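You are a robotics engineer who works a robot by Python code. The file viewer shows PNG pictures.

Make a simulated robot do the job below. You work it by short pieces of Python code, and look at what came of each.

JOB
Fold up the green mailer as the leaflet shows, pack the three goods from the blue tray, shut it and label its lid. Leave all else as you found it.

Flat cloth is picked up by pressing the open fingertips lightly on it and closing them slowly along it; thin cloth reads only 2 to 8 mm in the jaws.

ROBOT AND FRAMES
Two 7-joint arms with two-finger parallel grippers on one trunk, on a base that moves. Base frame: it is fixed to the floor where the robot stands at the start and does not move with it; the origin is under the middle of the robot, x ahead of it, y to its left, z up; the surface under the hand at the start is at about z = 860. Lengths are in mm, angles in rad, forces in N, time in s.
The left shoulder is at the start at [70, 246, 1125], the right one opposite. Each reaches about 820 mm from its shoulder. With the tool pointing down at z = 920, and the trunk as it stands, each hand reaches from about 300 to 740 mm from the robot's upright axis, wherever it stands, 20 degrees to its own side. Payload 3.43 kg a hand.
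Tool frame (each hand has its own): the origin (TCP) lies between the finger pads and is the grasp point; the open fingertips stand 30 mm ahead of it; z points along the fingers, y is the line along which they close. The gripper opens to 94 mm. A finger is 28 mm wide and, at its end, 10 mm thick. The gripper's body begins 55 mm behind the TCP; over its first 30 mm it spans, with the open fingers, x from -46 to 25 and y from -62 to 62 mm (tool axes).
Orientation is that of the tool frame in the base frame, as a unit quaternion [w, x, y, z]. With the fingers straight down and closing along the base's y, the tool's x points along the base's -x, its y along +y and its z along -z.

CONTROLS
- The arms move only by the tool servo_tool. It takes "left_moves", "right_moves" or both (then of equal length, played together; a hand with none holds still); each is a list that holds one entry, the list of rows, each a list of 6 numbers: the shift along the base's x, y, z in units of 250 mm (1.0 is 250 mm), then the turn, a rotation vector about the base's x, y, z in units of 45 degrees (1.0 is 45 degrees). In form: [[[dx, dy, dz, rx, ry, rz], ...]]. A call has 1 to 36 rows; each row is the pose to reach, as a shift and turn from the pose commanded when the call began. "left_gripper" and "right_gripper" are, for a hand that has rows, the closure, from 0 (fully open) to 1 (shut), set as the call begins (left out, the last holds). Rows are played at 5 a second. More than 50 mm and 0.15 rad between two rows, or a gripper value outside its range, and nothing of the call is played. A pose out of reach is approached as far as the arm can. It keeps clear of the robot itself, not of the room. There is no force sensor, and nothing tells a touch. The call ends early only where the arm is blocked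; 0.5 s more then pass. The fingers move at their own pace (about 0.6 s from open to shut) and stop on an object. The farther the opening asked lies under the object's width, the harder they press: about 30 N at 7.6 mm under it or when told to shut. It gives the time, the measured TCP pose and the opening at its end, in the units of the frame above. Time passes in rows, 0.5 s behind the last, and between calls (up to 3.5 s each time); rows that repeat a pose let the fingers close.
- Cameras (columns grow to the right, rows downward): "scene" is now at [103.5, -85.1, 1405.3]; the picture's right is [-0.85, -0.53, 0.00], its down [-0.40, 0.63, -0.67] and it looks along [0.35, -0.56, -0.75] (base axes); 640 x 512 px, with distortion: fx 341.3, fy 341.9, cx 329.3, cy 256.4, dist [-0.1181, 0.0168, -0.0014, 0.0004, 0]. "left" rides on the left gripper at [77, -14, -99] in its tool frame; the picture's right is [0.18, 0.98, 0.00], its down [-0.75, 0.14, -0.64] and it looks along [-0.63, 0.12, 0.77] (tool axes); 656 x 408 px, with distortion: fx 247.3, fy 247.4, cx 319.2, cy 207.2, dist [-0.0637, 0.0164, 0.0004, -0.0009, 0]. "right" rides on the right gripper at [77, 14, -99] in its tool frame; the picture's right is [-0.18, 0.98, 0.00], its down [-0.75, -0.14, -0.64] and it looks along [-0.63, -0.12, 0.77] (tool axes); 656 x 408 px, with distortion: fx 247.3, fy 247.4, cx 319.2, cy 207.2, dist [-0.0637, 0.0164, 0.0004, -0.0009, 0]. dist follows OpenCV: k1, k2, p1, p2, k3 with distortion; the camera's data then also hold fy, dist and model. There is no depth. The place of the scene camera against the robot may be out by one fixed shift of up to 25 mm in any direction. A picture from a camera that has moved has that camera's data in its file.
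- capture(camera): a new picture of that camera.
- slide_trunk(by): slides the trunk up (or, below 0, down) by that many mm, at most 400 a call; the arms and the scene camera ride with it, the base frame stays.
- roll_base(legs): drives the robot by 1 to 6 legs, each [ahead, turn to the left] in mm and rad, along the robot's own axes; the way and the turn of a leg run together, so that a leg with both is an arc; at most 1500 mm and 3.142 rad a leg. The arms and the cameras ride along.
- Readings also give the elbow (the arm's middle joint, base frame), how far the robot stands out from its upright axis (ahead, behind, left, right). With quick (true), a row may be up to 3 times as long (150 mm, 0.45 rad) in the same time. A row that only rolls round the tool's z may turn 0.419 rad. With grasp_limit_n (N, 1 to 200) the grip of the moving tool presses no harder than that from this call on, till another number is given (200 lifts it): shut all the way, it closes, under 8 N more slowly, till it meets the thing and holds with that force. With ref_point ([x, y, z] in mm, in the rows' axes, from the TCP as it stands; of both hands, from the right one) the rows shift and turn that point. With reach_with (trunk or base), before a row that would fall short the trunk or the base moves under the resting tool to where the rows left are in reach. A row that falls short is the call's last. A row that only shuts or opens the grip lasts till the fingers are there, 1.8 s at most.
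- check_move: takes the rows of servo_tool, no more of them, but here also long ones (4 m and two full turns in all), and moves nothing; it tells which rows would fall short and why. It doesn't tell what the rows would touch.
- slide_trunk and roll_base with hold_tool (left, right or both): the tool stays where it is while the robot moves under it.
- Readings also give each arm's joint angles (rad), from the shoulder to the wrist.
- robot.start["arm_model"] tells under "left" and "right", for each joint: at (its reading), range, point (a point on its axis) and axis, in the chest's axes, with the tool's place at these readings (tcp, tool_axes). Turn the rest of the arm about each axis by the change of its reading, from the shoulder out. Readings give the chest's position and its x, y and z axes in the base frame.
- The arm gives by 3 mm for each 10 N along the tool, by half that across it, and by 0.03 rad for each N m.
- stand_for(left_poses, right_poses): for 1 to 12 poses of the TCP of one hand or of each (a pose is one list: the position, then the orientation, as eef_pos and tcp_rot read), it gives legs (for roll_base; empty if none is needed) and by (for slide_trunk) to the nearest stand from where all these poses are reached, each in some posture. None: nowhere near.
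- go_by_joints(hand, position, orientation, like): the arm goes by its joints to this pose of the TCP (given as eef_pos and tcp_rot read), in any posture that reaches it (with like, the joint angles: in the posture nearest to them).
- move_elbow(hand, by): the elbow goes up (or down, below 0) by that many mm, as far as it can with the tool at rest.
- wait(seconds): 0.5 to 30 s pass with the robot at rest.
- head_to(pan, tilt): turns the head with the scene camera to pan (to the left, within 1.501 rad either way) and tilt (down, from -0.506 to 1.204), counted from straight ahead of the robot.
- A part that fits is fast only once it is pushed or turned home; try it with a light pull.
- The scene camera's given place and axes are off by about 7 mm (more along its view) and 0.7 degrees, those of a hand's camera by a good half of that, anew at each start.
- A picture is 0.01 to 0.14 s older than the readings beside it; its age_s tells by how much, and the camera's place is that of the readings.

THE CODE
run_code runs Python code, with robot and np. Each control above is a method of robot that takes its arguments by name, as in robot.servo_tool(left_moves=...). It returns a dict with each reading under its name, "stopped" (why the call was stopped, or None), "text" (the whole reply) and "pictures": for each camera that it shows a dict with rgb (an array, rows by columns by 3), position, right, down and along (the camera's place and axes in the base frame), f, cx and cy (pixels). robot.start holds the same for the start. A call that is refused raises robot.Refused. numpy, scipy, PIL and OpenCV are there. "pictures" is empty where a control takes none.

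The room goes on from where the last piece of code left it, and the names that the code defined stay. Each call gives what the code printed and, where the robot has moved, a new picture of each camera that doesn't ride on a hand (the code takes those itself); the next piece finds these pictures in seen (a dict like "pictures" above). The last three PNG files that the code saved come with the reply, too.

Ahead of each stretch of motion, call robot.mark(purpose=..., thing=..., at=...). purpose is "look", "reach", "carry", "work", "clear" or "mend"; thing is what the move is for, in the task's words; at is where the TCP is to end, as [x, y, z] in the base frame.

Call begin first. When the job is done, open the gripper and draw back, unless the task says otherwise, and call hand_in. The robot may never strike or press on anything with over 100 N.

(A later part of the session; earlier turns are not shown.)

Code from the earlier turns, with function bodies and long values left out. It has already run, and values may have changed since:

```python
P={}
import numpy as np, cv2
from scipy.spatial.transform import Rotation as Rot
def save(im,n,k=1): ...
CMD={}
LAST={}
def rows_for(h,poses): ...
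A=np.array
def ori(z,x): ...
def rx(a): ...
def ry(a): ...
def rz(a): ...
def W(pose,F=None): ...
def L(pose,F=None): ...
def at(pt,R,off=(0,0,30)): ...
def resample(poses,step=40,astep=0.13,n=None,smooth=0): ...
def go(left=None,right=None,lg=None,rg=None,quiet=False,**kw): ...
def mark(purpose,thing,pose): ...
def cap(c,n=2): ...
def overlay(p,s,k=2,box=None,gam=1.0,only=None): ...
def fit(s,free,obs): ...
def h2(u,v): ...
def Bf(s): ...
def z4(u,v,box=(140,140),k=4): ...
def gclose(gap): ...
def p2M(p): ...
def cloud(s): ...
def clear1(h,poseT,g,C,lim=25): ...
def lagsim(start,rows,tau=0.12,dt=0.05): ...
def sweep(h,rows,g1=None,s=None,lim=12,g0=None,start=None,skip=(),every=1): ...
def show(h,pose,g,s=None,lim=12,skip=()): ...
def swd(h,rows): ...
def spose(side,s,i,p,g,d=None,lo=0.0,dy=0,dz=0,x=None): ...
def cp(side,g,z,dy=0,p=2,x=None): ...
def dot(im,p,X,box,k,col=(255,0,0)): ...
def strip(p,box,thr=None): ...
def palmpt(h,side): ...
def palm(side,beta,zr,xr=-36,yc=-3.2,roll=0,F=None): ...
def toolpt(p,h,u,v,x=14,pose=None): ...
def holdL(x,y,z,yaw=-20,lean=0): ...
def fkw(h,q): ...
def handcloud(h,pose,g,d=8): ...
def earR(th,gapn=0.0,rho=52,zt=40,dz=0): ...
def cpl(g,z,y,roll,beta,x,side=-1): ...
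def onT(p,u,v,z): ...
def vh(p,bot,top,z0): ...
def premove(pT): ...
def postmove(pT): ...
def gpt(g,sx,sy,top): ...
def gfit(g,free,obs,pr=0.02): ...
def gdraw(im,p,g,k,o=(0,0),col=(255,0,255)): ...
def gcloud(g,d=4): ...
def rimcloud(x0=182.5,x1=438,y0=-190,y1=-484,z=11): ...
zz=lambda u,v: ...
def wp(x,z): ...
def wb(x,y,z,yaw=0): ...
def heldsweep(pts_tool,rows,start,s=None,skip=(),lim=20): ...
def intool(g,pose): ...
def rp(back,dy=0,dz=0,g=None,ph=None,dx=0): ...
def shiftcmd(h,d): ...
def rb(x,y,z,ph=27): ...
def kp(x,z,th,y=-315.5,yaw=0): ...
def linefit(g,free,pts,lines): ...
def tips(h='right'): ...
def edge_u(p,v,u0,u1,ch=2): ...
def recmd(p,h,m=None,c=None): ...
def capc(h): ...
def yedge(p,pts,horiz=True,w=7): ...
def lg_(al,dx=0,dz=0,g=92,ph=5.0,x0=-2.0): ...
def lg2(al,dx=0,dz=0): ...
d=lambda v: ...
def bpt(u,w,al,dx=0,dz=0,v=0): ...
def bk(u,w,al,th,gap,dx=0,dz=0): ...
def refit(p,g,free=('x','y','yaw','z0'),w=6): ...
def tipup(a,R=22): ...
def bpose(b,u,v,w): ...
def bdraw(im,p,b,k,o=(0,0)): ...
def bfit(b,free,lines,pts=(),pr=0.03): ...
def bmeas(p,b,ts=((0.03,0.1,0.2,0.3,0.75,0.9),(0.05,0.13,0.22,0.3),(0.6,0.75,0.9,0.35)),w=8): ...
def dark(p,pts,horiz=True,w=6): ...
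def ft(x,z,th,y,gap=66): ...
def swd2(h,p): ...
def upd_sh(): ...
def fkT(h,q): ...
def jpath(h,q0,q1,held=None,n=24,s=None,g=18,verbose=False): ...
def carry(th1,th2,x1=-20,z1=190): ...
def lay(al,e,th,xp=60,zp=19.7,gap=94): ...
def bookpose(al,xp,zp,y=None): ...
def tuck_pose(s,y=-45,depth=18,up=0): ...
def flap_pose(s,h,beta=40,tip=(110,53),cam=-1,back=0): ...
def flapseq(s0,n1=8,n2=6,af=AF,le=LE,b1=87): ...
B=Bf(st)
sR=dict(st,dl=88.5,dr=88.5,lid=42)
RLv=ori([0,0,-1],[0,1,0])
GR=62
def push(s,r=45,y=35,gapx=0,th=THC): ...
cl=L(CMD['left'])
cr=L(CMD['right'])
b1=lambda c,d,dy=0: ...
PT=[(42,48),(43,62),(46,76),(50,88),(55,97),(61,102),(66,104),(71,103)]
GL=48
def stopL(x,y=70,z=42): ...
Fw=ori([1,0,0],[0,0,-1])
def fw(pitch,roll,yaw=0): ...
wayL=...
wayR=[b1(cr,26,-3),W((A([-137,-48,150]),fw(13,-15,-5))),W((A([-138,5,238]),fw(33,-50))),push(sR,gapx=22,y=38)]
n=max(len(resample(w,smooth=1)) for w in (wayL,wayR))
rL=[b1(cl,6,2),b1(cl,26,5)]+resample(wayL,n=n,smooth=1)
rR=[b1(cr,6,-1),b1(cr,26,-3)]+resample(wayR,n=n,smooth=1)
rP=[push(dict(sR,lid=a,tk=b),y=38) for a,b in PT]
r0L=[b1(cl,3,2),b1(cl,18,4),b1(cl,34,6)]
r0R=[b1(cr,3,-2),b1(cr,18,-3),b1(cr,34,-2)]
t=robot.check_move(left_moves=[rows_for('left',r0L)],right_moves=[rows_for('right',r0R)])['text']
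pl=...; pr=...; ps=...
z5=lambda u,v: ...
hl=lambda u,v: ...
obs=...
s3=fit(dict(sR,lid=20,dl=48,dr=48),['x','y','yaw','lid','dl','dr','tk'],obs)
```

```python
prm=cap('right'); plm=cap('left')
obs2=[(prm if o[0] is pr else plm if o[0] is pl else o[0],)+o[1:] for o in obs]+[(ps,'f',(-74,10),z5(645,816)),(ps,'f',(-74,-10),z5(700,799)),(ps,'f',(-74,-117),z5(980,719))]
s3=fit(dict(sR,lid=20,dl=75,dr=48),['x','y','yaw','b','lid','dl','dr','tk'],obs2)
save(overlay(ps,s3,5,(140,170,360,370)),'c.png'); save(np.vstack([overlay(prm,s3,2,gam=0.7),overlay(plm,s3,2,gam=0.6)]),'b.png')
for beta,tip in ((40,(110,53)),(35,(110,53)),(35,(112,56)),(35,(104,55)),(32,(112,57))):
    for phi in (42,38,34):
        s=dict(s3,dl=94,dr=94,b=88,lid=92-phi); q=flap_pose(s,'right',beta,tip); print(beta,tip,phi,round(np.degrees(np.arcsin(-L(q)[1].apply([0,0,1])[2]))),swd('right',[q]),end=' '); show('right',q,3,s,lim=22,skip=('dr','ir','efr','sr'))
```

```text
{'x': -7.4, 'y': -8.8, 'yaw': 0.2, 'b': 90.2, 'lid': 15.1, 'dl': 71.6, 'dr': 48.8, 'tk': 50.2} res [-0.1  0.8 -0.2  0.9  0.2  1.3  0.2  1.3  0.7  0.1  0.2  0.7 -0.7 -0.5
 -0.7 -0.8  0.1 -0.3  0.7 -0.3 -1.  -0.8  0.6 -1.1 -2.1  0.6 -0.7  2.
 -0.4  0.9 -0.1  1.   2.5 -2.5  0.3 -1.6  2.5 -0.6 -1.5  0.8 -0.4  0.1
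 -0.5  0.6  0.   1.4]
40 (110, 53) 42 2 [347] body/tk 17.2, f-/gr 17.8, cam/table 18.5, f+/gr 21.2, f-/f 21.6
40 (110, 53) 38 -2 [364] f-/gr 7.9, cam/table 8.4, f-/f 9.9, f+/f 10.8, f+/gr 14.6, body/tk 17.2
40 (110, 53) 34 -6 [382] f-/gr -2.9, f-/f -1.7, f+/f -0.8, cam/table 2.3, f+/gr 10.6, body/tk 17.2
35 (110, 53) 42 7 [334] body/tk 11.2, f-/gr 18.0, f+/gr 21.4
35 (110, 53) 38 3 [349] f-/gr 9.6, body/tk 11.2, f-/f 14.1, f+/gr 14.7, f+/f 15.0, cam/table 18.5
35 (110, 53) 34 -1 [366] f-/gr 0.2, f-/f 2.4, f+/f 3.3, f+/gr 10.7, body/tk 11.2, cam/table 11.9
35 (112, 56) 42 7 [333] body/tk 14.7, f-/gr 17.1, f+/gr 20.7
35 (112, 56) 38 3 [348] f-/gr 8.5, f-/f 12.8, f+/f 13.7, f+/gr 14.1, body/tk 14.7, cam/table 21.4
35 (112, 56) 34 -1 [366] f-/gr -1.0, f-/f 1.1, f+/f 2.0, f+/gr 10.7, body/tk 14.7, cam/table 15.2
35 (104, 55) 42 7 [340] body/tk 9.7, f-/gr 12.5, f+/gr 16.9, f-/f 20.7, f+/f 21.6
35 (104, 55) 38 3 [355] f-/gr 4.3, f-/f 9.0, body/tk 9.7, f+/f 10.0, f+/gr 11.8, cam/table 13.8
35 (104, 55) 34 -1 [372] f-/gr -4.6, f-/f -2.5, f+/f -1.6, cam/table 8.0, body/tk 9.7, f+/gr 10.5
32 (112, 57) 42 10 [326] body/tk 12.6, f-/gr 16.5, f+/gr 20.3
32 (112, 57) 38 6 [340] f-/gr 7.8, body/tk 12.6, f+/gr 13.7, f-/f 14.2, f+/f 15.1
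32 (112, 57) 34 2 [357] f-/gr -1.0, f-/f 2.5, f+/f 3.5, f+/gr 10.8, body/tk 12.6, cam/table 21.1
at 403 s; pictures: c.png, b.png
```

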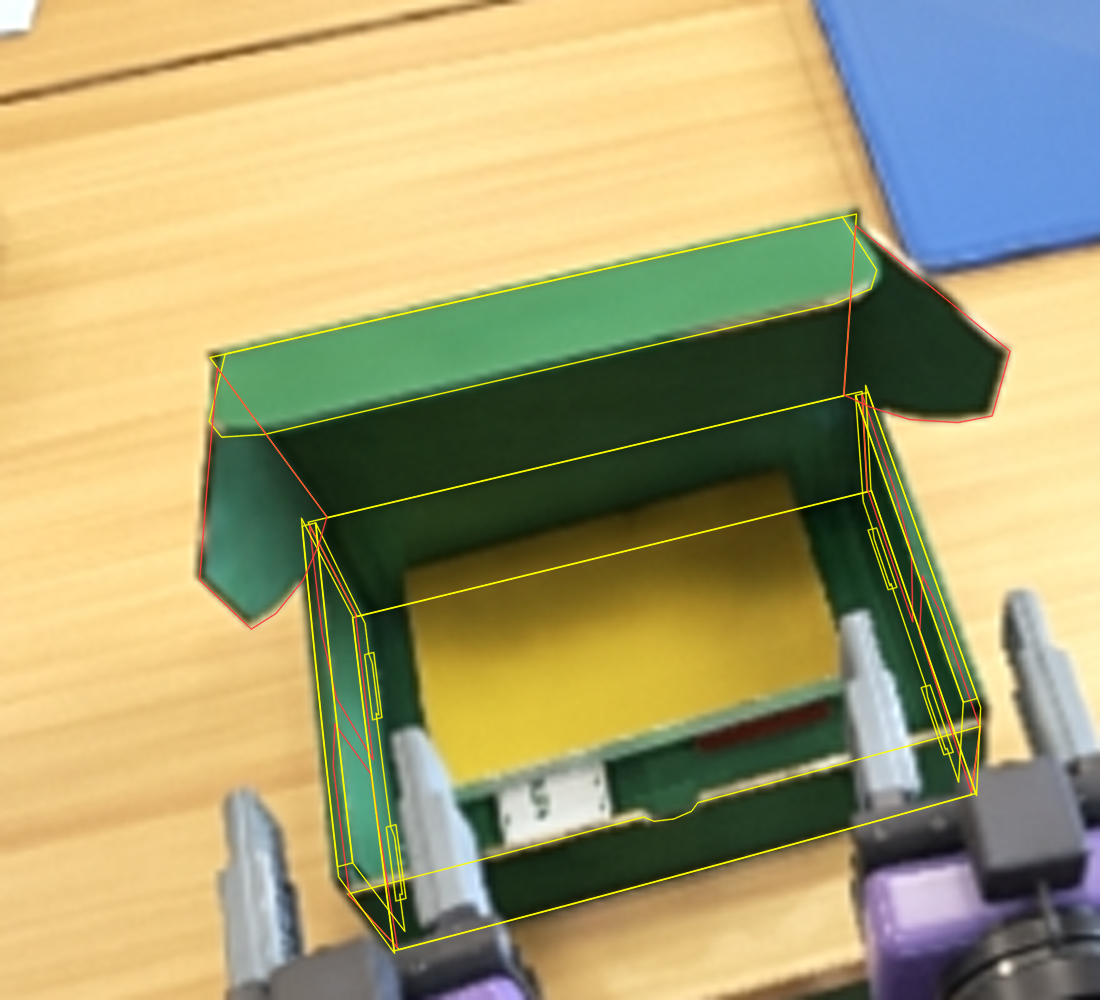

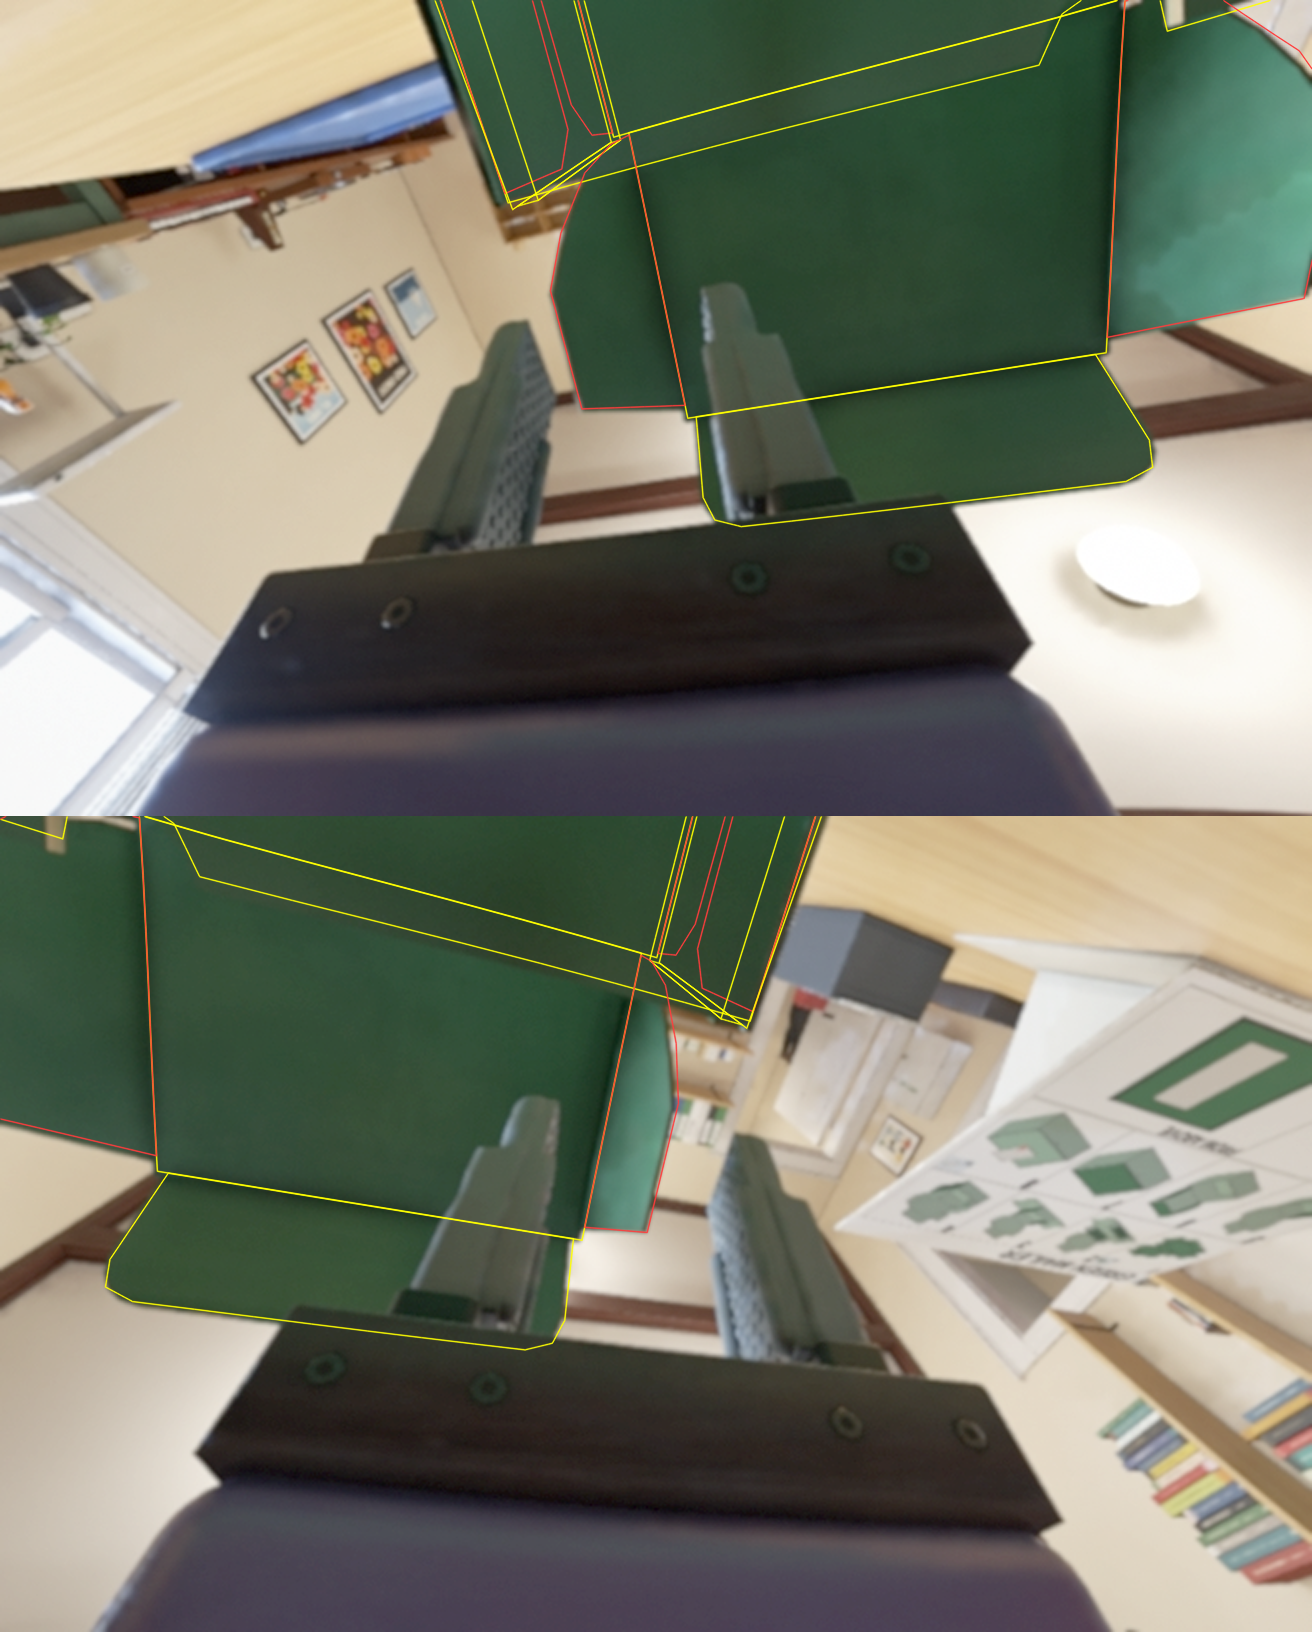

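```python
st=dict(s3,x=-8.0); B=Bf(st); BE=33; TP=(112,56)
fp=lambda s,h,back=0: flap_pose(s,h,BE,TP,back=back)
def upz(p,dz): return (p[0]+[0,0,dz],p[1])
ap={}
for h in ('left','right'):
    c=L(CMD[h]); pre=L(fp(st,h,42)); m=((c[0]+pre[0])/2+[-12,0,8],Rot.from_rotvec((pre[1]*c[1].inv()).as_rotvec()*0.55)*c[1])
    ap[h]=[CMD[h],W(m),W(pre)]
n=max(len(resample(ap[h],smooth=1)) for h in ap); print(n)
ap={h:resample(ap[h],n=n,smooth=1) for h in ap}
for h in ap: sweep(h,ap[h],g1=44,lim=22); print(swd(h,ap[h]))
def seq2(s0,phi=40):
    o=[]
    for t in np.linspace(0,1,7)[1:]: o.append(dict(s0,dl=s0['dl']+(95-s0['dl'])*t,dr=s0['dr']+(95-s0['dr'])*t,lid=s0['lid']-6*np.sin(np.pi*min(t*1.1,1)*0.75)))
    l0=o[-1]['lid']; l1=180-s0['b']-phi
    return o+[dict(o[-1],lid=a) for a in np.linspace(l0,l1,7)[1:]]
sq=seq2(st); sE=dict(sq[-1],dr=88.5); print([round(s['lid']) for s in sq])
eR=L(fp(sq[-1],'right'))
routes={}
for i,(a,b) in enumerate(((((-140,-62,150),(14,-15,-8)),((-140,-38,222),(30,-55,-8))),(((-140,-70,150),(12,-20,-14)),((-135,-55,218),(26,-60,-18))),(((-145,-50,150),(14,-15,-5)),((-142,-15,222),(30,-55,-3))))):
    way=[b1(eR,28,0),W((A(a[0],float),fw(*a[1]))),W((A(b[0],float),fw(*b[1]))),push(sE,gapx=20,y=0)]
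    rr=[b1(eR,28,0)]+resample(way,smooth=1); routes[i]=rr; print(i,len(rr),swd('right',rr)); sweep('right',rr[1:],s=sE,start=rr[0],g0=GR,g1=GR,lim=20)
    R_=ap['right'][1::3]+[ap['right'][-1]]+[fp(s,'right') for s in [st]+sq[1::2]]+rr; L_=ap['left'][1::3]+[ap['left'][-1]]+[fp(s,'left') for s in [st]+sq[1::2]]; print(len(L_)); L_+=[L_[-1]]*len(rr)
    print(robot.check_move(left_moves=[rows_for('left',L_)],right_moves=[rows_for('right',R_)])['text'][:300])
```

```text
8
left 8 rows: clear
[284, 264, 247, 236, 230, 232, 240, 252]
right 8 rows: clear
[284, 261, 243, 234, 232, 242, 259, 283]
[13, 11, 9, 9, 10, 11, 17, 24, 30, 37, 43, 50]
0 16 [319, 311, 307, 300, 295, 289, 284, 282, 282, 284, 288, 294, 302, 311, 323, 337]
right 15 rows: f-/tk -4.8[4.0], f+/tk -2.5[6.2]
11
left hand would fall short: row 2, 3, 4 (row 2: joint 4 at its end (1 is at the shoulder); short by 25.0 mm and 0.175 rad; another posture of the arm reaches the last pose; with reach_with the robot looks for a place from which the rows are in reach)
right hand would fall short: row 2, 3, 4 (row 2: 
1 17 [319, 315, 314, 314, 310, 308, 303, 300, 299, 297, 298, 301, 303, 308, 315, 325, 337]
right 16 rows: f+/tk -4.7[7.5], f-/tk -1.4[4.5]
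11
left hand would fall short: row 2, 3, 4 (row 2: joint 4 at its end (1 is at the shoulder); short by 25.0 mm and 0.175 rad; another posture of the arm reaches the last pose; with reach_with the robot looks for a place from which the rows are in reach)
right hand would fall short: row 2, 3, 4 (row 2: 
2 16 [319, 311, 307, 301, 296, 291, 287, 286, 286, 288, 292, 297, 304, 313, 324, 337]
right 15 rows: f-/tk -4.6[4.2], f+/tk 1.0[6.0]
11
left hand would fall short: row 2, 3, 4 (row 2: joint 4 at its end (1 is at the shoulder); short by 25.0 mm and 0.175 rad; another posture of the arm reaches the last pose; with reach_with the robot looks for a place from which the rows are in reach)
right hand would fall short: row 2, 3, 4 (row 2:
at 403 s; pictures: scene
```

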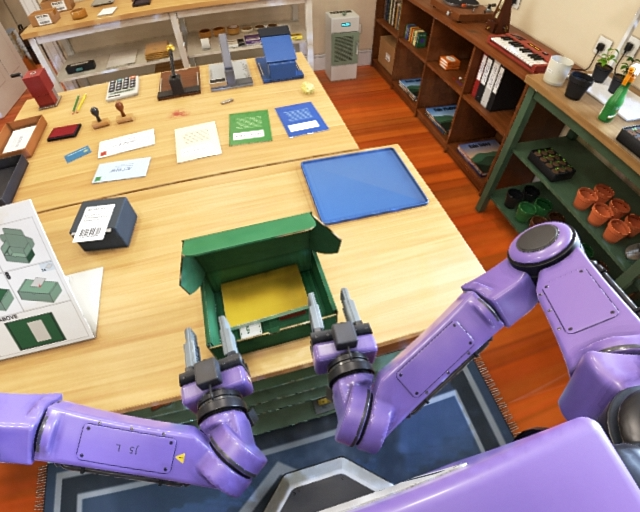

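```python
def apr(h,a0,pw,bk0):
    k='d'+h[0]; o=[CMD[h]]
    for t in np.linspace(0,1,6)[1:]:
        s=dict(st,lid=43+(st['lid']-43)*t); s[k]=a0+(st[k]-a0)*t**pw
        o.append(fp(s,h,back=bk0*(1-t)))
    return o
for h in ('left','right'):
    for pw in (0.6,1,1.6):
        for bk0 in (10,25):
            rr=resample(apr(h,96,pw,bk0),n=8); print(h,pw,bk0,min(swd(h,rr)),end=' '); sweep(h,rr,g1=56,lim=16)
```

```text
left 0.6 10 264 left 8 rows: f+/dl 16.0[6.2]
left 0.6 25 257 left 8 rows: clear
left 1 10 267 left 8 rows: f+/dl 14.1[6.2]
left 1 25 261 left 8 rows: f+/dl 15.2[6.5]
left 1.6 10 271 left 8 rows: f+/dl 11.9[6.0]
left 1.6 25 266 left 8 rows: f+/dl 13.1[6.2]
right 0.6 10 261 right 8 rows: f-/dr 3.4[6.8]
right 0.6 25 252 right 8 rows: f-/dr 5.3[7.0]
right 1 10 263 right 8 rows: f-/dr 1.6[6.5]
right 1 25 255 right 8 rows: f-/dr 3.4[6.8]
right 1.6 10 267 right 8 rows: f-/dr -0.4[6.2]
right 1.6 25 260 right 8 rows: f-/dr 1.3[6.5]
at 403 s; pictures: none, as the robot has not moved
```

```python
CE={k:v for k,v in cloud(sE).items() if k in ('tk','lid','dr','f','gr','dl')}
CE['lefthand']=handcloud('left',fp(sq[-1],'left'),3) if True else None
print(CE['lefthand'].min(0).round(),CE['lefthand'].max(0).round())
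```

```text
[-333.   26.   17.] [-50. 156. 193.]
at 403 s; pictures: none, as the robot has not moved
```

```python
def route(v,s=None,e0=None,yp=0):
    s=s or sE; e0=e0 or eR
    way=[b1(e0,30,0),W((v[0:3],fw(*v[3:6]))),W((v[6:9],fw(*v[9:12]))),push(s,gapx=18,y=yp)]
    return [b1(e0,30,0)]+resample(way,smooth=1)
CS={k:v[::2] for k,v in CE.items()}
def cost(v):
    rr=route(v); d=min(swd('right',rr)); m=30; ml=60
    for tt,p_ in lagsim(rr[0],rr[1:])[2::3]:
        for (a,b),x in clear1('right',L(p_),GR,CS,40).items():
            if b=='lefthand': ml=min(ml,x)
            else: m=min(m,x)
    return len(rr)+max(0,280-d)*0.8+max(0,10-m)*2+max(0,35-ml)*0.6,(len(rr),d,round(m,1),round(ml))
rng=np.random.default_rng(1); v=A([-152,-75,150,12,-20,-14,-148,-55,218,26,-60,-18.]); best=cost(v); print(best)
import time; t0=time.time()
while time.time()-t0<45:
    w=v+rng.normal(size=12)*A([6,10,8,4,8,5]*2)*(rng.random(12)<0.4); c_=cost(w)
    if c_[0]<=best[0]: v,best=w,c_
print(v.round(),best); VR=v
```

```text
(np.float64(39.09093912129849), (17, 291, np.float64(3.2), 21))
[-165.  -81.  134.   19.  -19.   -9. -149.  -38.  250.   28.  -55.  -17.] (16.0, (16, 282, np.float64(12.1), 36))
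at 403 s; pictures: none, as the robot has not moved
```

```python
ap={'left':resample(apr('left',96,1.3,10),n=9),'right':resample(apr('right',96,0.8,10),n=9)}
for h in ap: sweep(h,ap[h],g1=74,lim=22); print(swd(h,ap[h]))
rr=route(VR)
R_=ap['right'][1::2]+[ap['right'][-1]]+[fp(s,'right') for s in sq[1::2]]+rr; L_=ap['left'][1::2]+[ap['left'][-1]]+[fp(s,'left') for s in sq[1::2]]; L_+=[L_[-1]]*len(rr)
t=robot.check_move(left_moves=[rows_for('left',L_)],right_moves=[rows_for('right',R_)])['text']; print(t)
t2=robot.check_move(left_moves=[rows_for('left',ap['left'])],right_moves=[rows_for('right',ap['right'])])['text']; print(t2)
```

```text
left 9 rows: f+/dl 21.3[6.5]
[296, 290, 283, 275, 270, 269, 272, 278, 287]
right 9 rows: f-/dr 9.7[6.8]
[295, 283, 273, 265, 261, 264, 274, 291, 312]
right hand would fall short: row 16, 17, 18, 19, 20, 21, 22, 23, 24, 25, 26 (row 16: the arm would meet the robot's body; short by 19.0 mm and 0.122 rad; another posture of the arm reaches the last pose; with reach_with the robot looks for a place from which the rows are in reach)
every row is in reach
at 403 s; pictures: scene
```

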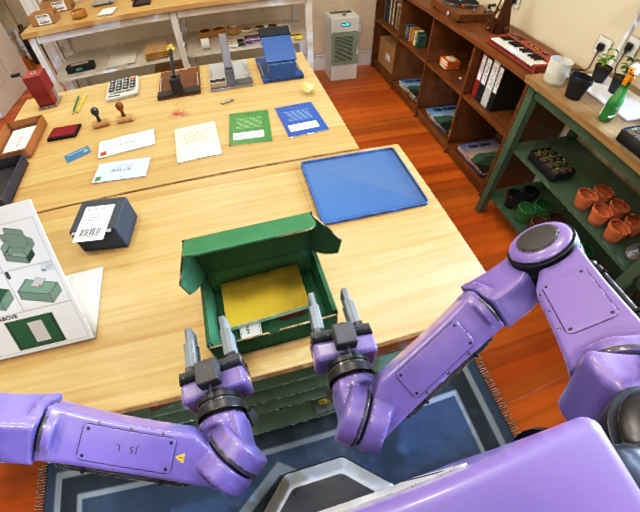

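```python
def route(v,s=None,e0=None,yp=0):
    s=s or sE; e0=e0 or eR
    way=[b1(e0,26,-3),W((v[0:3],fw(*v[3:6]))),W((v[6:9],fw(*v[9:12]))),W((v[12:15],fw(*v[15:18]))),push(s,gapx=18,y=yp)]
    return [way[0]]+resample(way,smooth=1)
lw=L(fp(sq[-1],'left')); lw=lw[0]+lw[1].apply([0,0,-190])
def cost(v):
    rr=route(v); d=min(swd('right',rr)); m=30; ml=60
    ww=min(np.linalg.norm(L(p_)[0]+L(p_)[1].apply([0,0,-190])-lw) for p_ in rr[1:])
    for tt,p_ in lagsim(rr[0],rr[1:])[1::3]:
        for (a,b),x in clear1('right',L(p_),GR,CS,40).items():
            if b=='lefthand': ml=min(ml,x)
            else: m=min(m,x)
    return len(rr)+max(0,275-d)*0.8+max(0,10-m)*2+max(0,40-ml)*0.6+max(0,180-ww)*0.5,(len(rr),d,round(m,1),round(ml),round(ww))
v=A([-105,-175,122,10,-18,-16,-35,-200,175,32,-55,-14,-55,-120,255,48,-85,-5.]); best=cost(v); print(best)
t0=time.time()
while time.time()-t0<50:
    w=v+rng.normal(size=18)*A([7,10,8,4,8,5]*3)*(rng.random(18)<0.3); c_=cost(w)
    if c_[0]<=best[0]: v,best=w,c_
print(v.round(),best); VR=v; rr=route(VR)
R_=ap['right'][1::2]+[ap['right'][-1]]+[fp(s,'right') for s in sq[1::2]]+rr; L_=ap['left'][1::2]+[ap['left'][-1]]+[fp(s,'left') for s in sq[1::2]]; L_+=[L_[-1]]*len(rr)
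print(robot.check_move(left_moves=[rows_for('left',L_)],right_moves=[rows_for('right',R_)])['text'])
```

```text
(np.float64(43.33793619881651), (18, 276, np.float64(-2.7), 60, 197))
[-126. -179.  102.   13.    0.   -8.   17. -233.  182.   15.  -39.  -14.
  -68. -109.  304.   40.  -73.  -12.] (17.0, (17, 280, np.float64(10.4), 60, 220))
every row is in reach
at 403 s; pictures: scene
```

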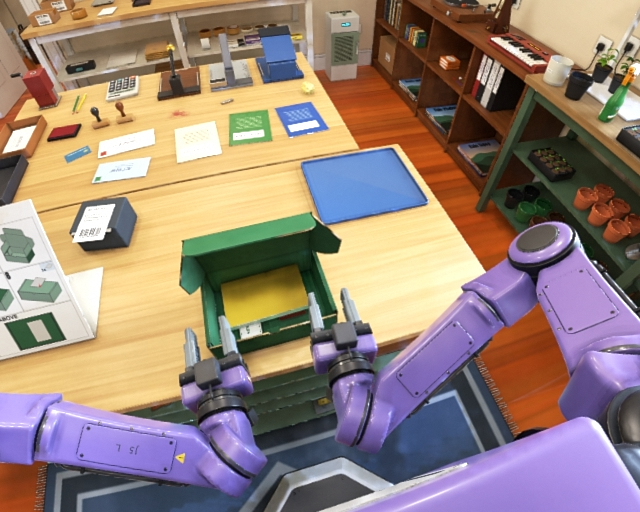

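```python
mark('mend','side flaps of the lid',ap['right'][-1])
go(left=ap['left'],right=ap['right'],lg=gclose(70),rg=gclose(74))
P['r']=pr=capc('right'); P['l']=pl=capc('left'); save(np.vstack([overlay(pr,st,2,gam=0.7),overlay(pl,st,2,gam=0.6)]),'b.png')
ps=P['s']=cap('scene'); save(overlay(ps,st,5,(140,170,360,370)),'c.png')
```

```text
t 405.8 chest [-509.3  -10.   380.4]
left tcp [-33.7 122.9 187. ] err [-1.6 -0.  -3.7] aerr [-0.2 -0.2  0.2] z [ 0.72 -0.17 -0.67] gap 69.9 q [ 2.    0.93  0.91  2.39 -2.23 -1.18  1.83] elb [-257.  453.  438.]
right tcp [ -18.  -166.   193.9] err [-0.7 -0.5 -0.5] aerr [ 0.1 -0.2 -0. ] z [ 0.62  0.36 -0.7 ] gap 73.9 q [ 2.52  0.68  0.35  2.3  -2.53 -0.41  1.59] elb [-285. -433.  545.]
at 406 s; pictures: scene, b.png, c.png
```

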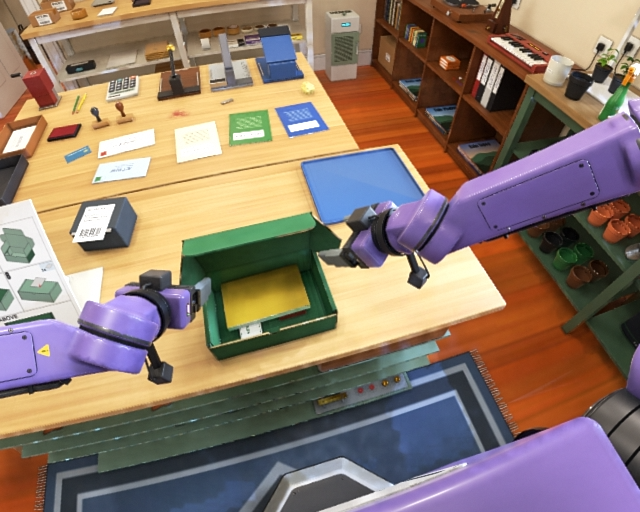

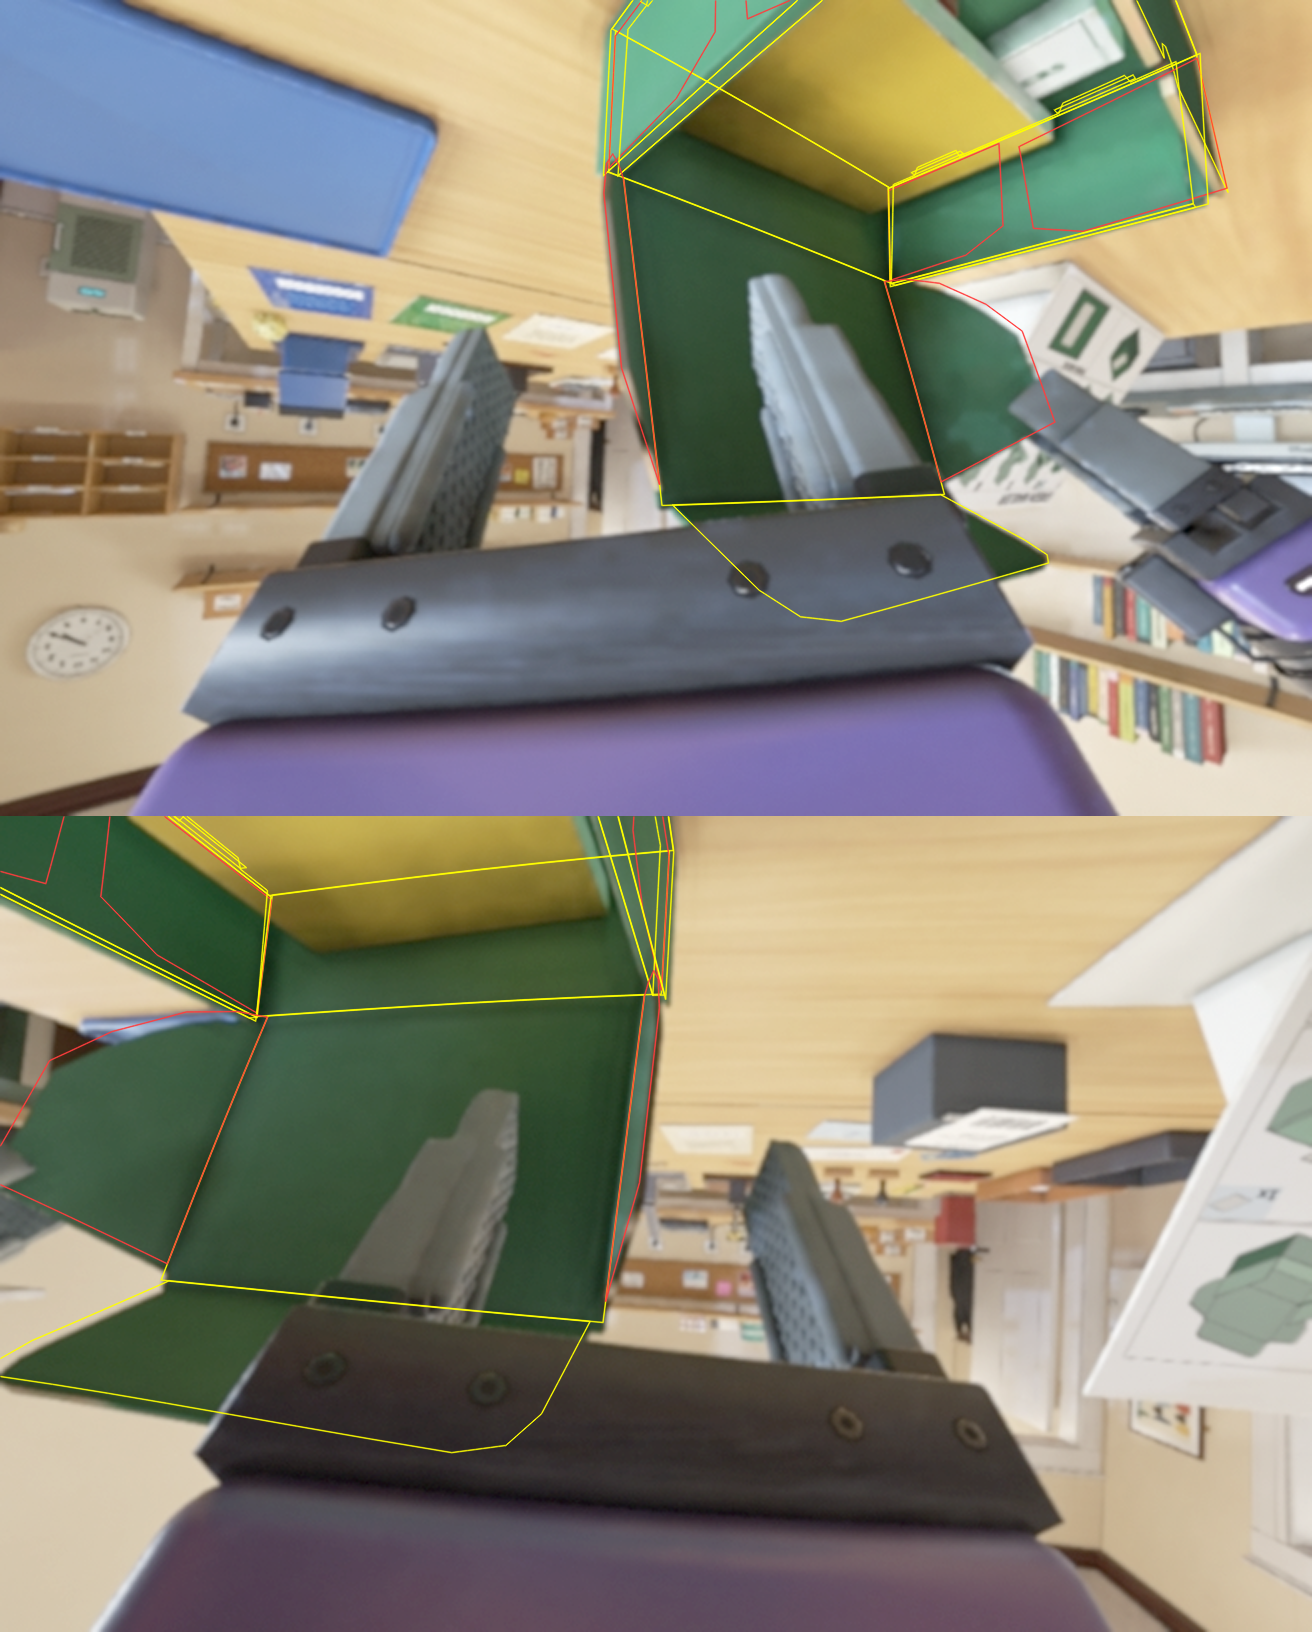

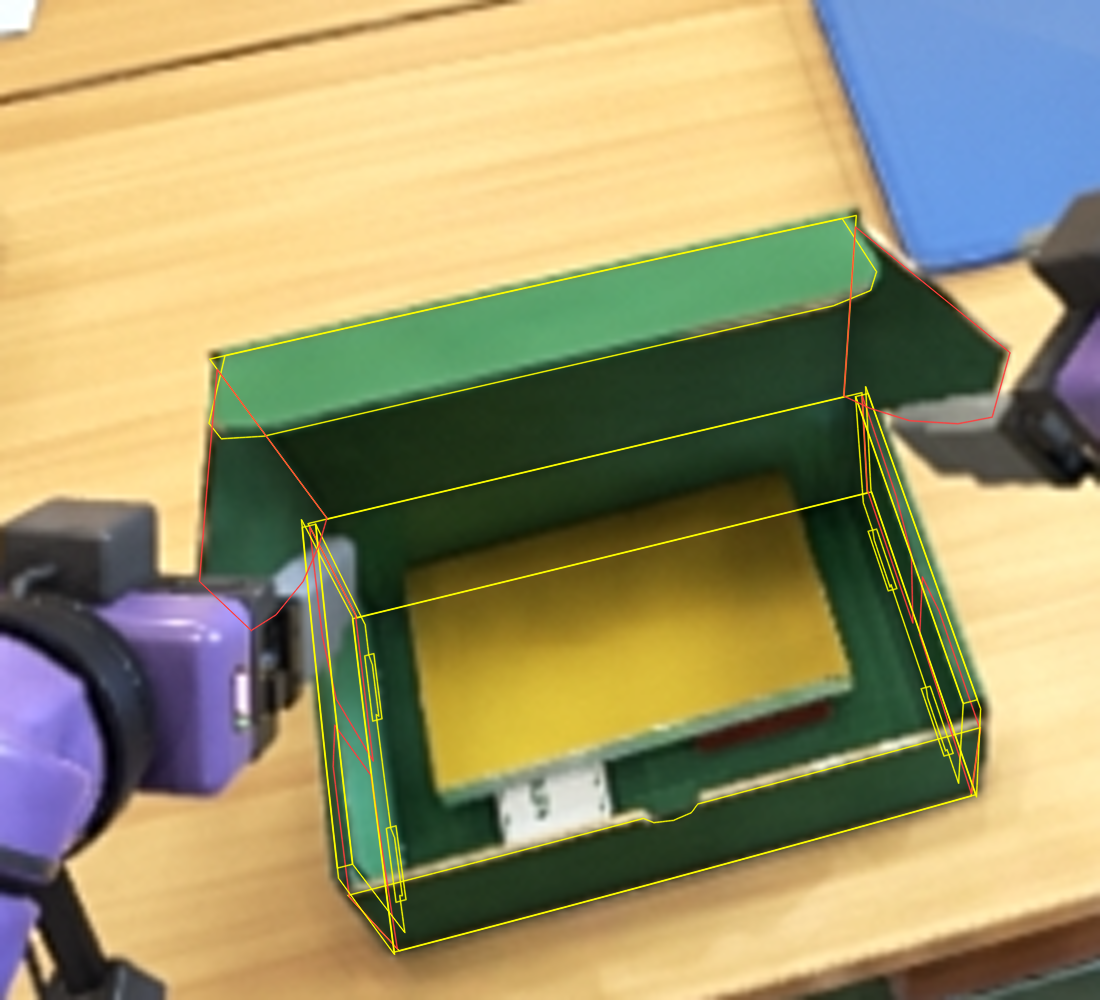

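```python
shiftcmd('left',[-1.0,0,-3.6])
fl={h:[fp(s,h) for s in sq] for h in ('left','right')}
fl['left']=[upz(p_,1.2*i/len(sq)) for i,p_ in enumerate(fl['left'])]
for h in fl:
    ps_=[fp(st,h)]+fl[h]; print(h,max(np.degrees((b[1]*a[1].inv()).magnitude()) for a,b in zip(ps_[:-1],ps_[1:])))
t=robot.check_move(right_moves=[rows_for('right',[fp(st,'right')]+fl['right'])],left_moves=[rows_for('left',[fp(st,'left')]+fl['left'])])['text']; print(t)
if 'every row' in t:
    go(left=[fp(st,'left')]*2,right=[fp(st,'right')]*2,lg=1.0,rg=1.0,grasp_limit_n=200)
    if all(0.8<LAST[h+'_finger_gap']<9 for h in ('left','right')):
        mark('work','side flaps of the lid',fl['right'][-1])
        go(left=fl['left'],right=fl['right']); st=dict(sq[-1])
    P['r']=pr=cap('right'); P['l']=pl=cap('left'); save(np.vstack([overlay(pr,st,2,gam=0.7),overlay(pl,st,2,gam=0.6)]),'b.png')
    ps=P['s']=cap('scene'); save(overlay(ps,st,5,(140,170,360,370)),'c.png')
```

```text
left 6.4909458104158695
right 8.100339241527676
every row is in reach
t 406.5 chest [-509.1  -10.1  380.4]
left tcp [-31.7 122.6 191.1] err [ 0.5 -0.3  0.4] aerr [-0.2 -0.2  0.2] z [ 0.72 -0.17 -0.67] gap 2.0 q [ 2.01  0.93  0.91  2.39 -2.21 -1.18  1.82] elb [-257.  455.  441.]
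right tcp [ -17.4 -166.3  193.7] err [-0.2 -0.7 -0.7] aerr [ 0.2 -0.1  0.1] z [ 0.62  0.36 -0.7 ] gap 1.8 q [ 2.52  0.69  0.35  2.3  -2.53 -0.41  1.59] elb [-289. -433.  547.]
t 409.6 chest [-509.8   -9.6  379.6]
left tcp [-82.1  93.1 111.9] err [-1.  -0.5  1.3] aerr [-0.1  0.  -0.3] z [ 0.99  0.05 -0.12] gap 2.0 q [ 1.3   0.56  0.92  2.22 -2.7  -2.36  3.02] elb [-199.  371.  286.]
right tcp [ -80.9 -114.2  111.3] err [-0.7 -2.4  1.8] aerr [0.1 0.1 0.1] z [ 0.99 -0.04 -0.12] gap 2.1 q [ 1.33  0.55  0.9   2.21 -2.7  -2.34  3.02] elb [-197. -390.  296.]
at 410 s; pictures: scene, b.png, c.png
```

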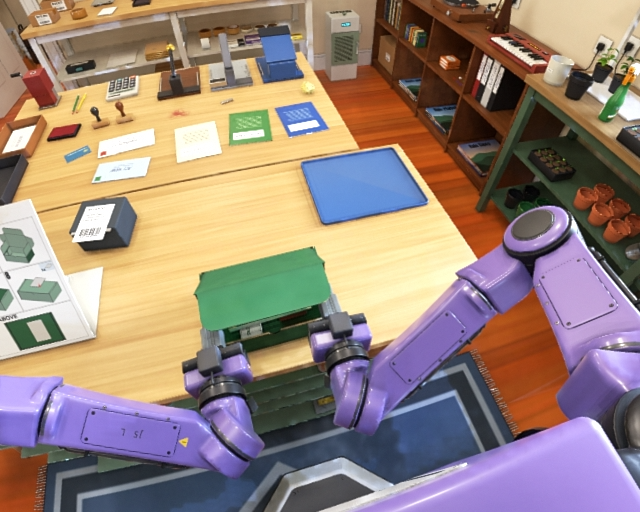

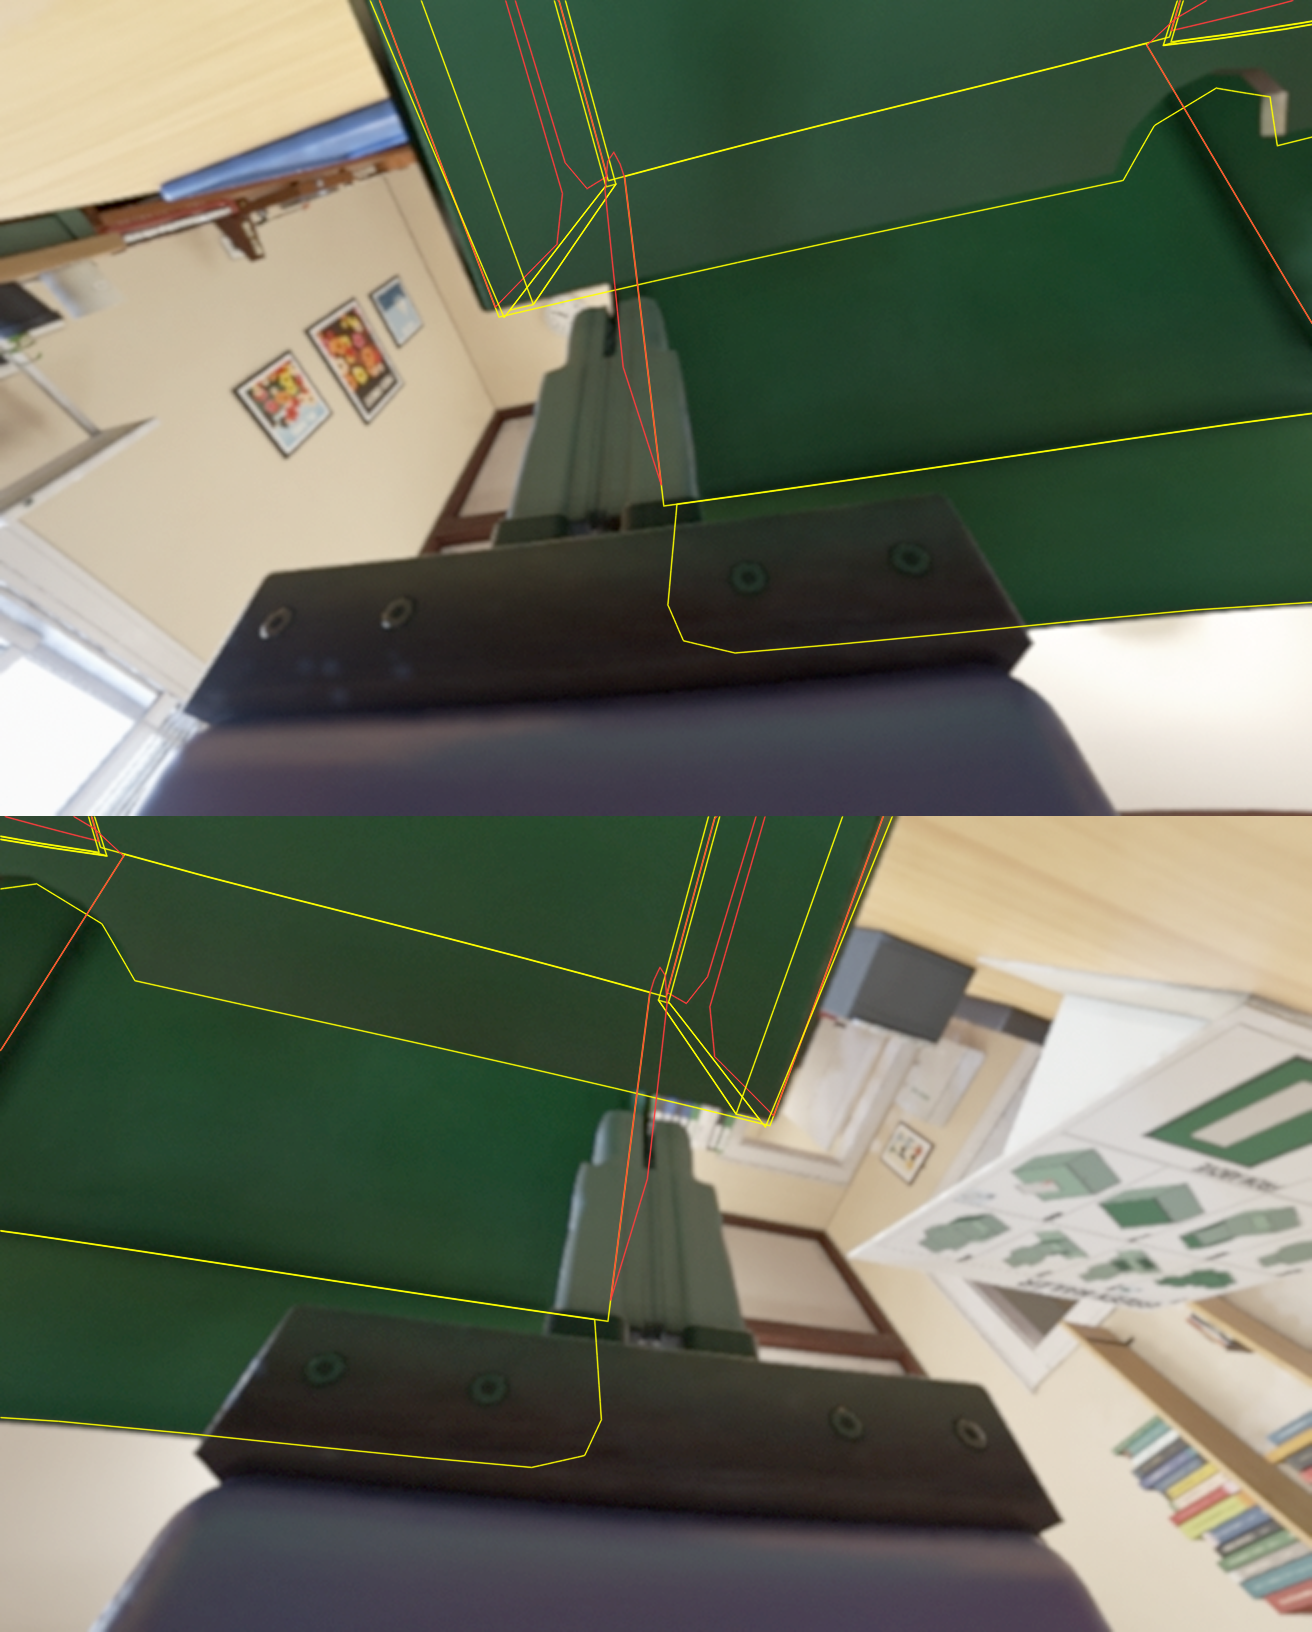

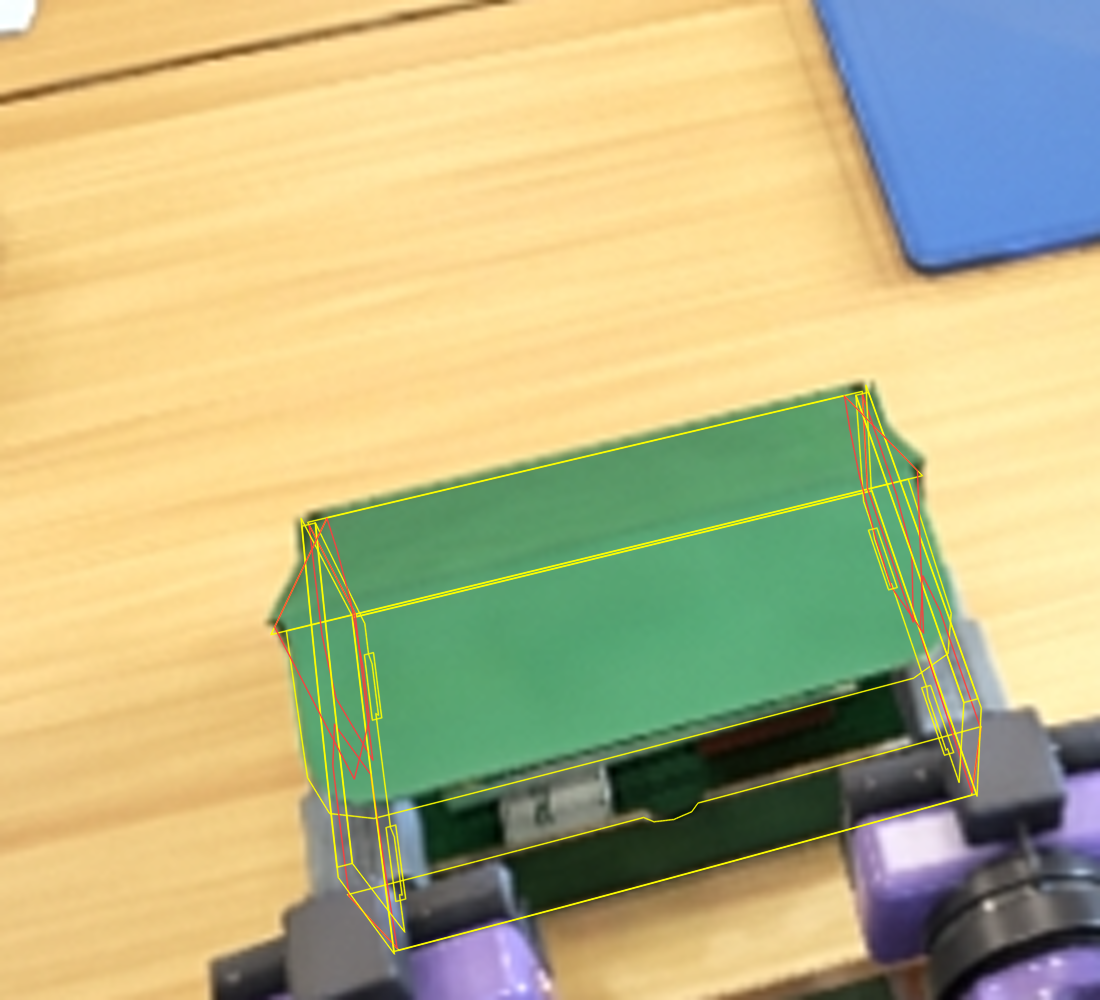

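```python
sE=dict(st,dr=88.5); eR=L(CMD['right'])
CE={k:v for k,v in cloud(sE).items() if k in ('tk','lid','dr','f','gr','dl','sr')}; CE['lefthand']=handcloud('left',CMD['left'],3); CS={k:v[::2] for k,v in CE.items()}
def cost(v):
    rr=route(v); d=min(swd('right',rr)); m=30; ml=60
    ww=min(np.linalg.norm(L(p_)[0]+L(p_)[1].apply([0,0,-190])-lw) for p_ in rr[1:])
    X=A([p_[0] for p_ in rr]); ln=np.linalg.norm(np.diff(X,axis=0),axis=1).sum(); an=sum((b[1]*a[1].inv()).magnitude() for a,b in zip(rr[:-1],rr[1:]))
    for tt,p_ in lagsim(rr[0],rr[1:])[1::2]:
        for (a,b),x in clear1('right',L(p_),GR,CS,40).items():
            if b=='lefthand': ml=min(ml,x)
            else: m=min(m,x)
    return ln/50+an*5+max(0,272-d)*0.8+max(0,11-m)*2+max(0,40-ml)*0.6+max(0,190-ww)*0.5,(len(rr),d,round(m,1),round(ml),round(ww),round(ln),round(an,2))
v=VR.copy(); best=cost(v); print(best); t0=time.time()
while time.time()-t0<70:
    w=v+rng.normal(size=18)*A([8,10,9,4,8,5]*3)*(rng.random(18)<0.25); c_=cost(w)
    if c_[0]<=best[0]: v,best=w,c_
print(v.round(),best); VR=v; rr=[b1(eR,4,-1)]+route(VR)
sweep('right',rr,s=sE,g0=14,g1=GR,lim=20)
print(robot.check_move(right_moves=[rows_for('right',rr+[push(dict(sE,tk=60),y=0)])])['text'])
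for tk in (50,56,62): show('left',CMD['left'],2,dict(sE,tk=tk),lim=25,skip=('dl',))
```

```text
(np.float64(21.347012555050227), (17, 280, np.float64(10.2), 60, 220, 481, 2.0))
[-126. -179.  112.   11.   -5.    0.    4. -215.  156.   22.  -39.   -1.
  -78.  -89.  287.   42.  -67.   -4.] (np.float64(17.787270344660328), (16, 272, np.float64(11.3), 60, 235, 430, 1.84))
right 17 rows: f-/dr -0.4[0.2], body/tk 11.3[7.5], f+/lid 11.6[12.5], f+/dr 12.1[0.2], f-/gr 12.4[0.2], f-/sr 12.4[0.2], f-/ir 12.8[0.2], f+/tk 14.2[12.5], f+/sr 14.8[4.8], f+/gr 14.8[4.8], f+/ir 14.8[4.5], f-/efr 15.3[0.2], f+/efr 18.7[4.8], f+/f 18.8[4.2], f-/f 19.6[0.2]
every row is in reach
body/tk 12.3, f+/gl 13.9, f+/il 13.9, f+/sl 14.8, f+/efl 16.9, f-/gl 18.6, f-/il 18.6, f+/f 20.8, f-/f 21.9, f-/sl 22.4, f-/efl 22.9
f+/gl 13.9, f+/il 13.9, body/tk 14.7, f+/sl 14.8, f+/efl 16.9, f-/gl 18.6, f-/il 18.6, f+/f 20.8, f-/f 21.9, f-/sl 22.4, f-/efl 22.9
f+/gl 13.9, f+/il 13.9, f+/sl 14.8, f+/efl 16.9, body/tk 17.8, f-/gl 18.6, f-/il 18.6, f-/tk 20.5, f+/f 20.8, f-/f 21.9, f-/sl 22.4, f-/efl 22.9, f+/tk 24.4
at 410 s; pictures: scene
```

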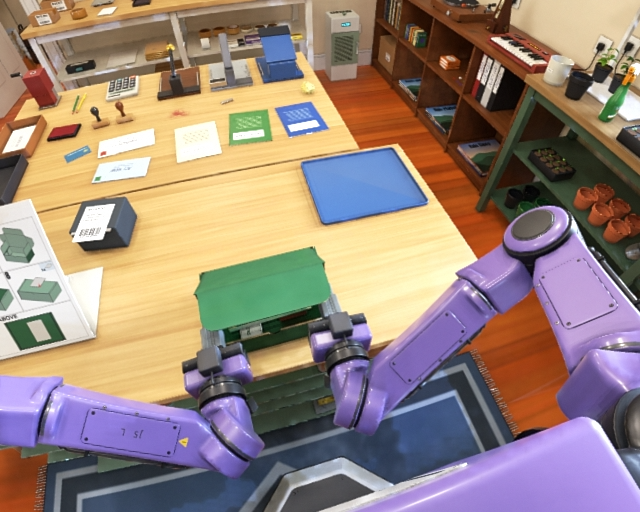

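```python
mark('reach','front tuck of the lid',push(sE,y=0))
go(right=rr,rg=gclose(GR)); st=dict(sE)
P['r']=pr=capc('right'); P['l']=pl=cap('left'); save(overlay(pr,st,2,gam=0.8),'b.png')
ps=P['s']=cap('scene'); save(overlay(ps,st,5,(140,170,360,370)),'c.png')
```

```text
t 413.6 chest [-509.2   -9.5  381.6]
left tcp [-79.6  93.5 110.8] err [ 1.4 -0.   0.2] aerr [ 0.1  0.4 -0.3] z [ 0.99  0.05 -0.13] gap 2.0 q [ 1.3   0.56  0.92  2.22 -2.7  -2.35  3.02] elb [-193.  371.  290.]
right tcp [-94.1  -9.2 233. ] err [-2.9  0.  -0.7] aerr [-0.3 -0.  -0.1] z [ 0.64 -0.   -0.77] gap 62.5 q [ 2.54  0.05  0.94  2.21 -1.44 -1.07  0.84] elb [-263. -246.  602.]
at 414 s; pictures: scene, b.png, c.png
```

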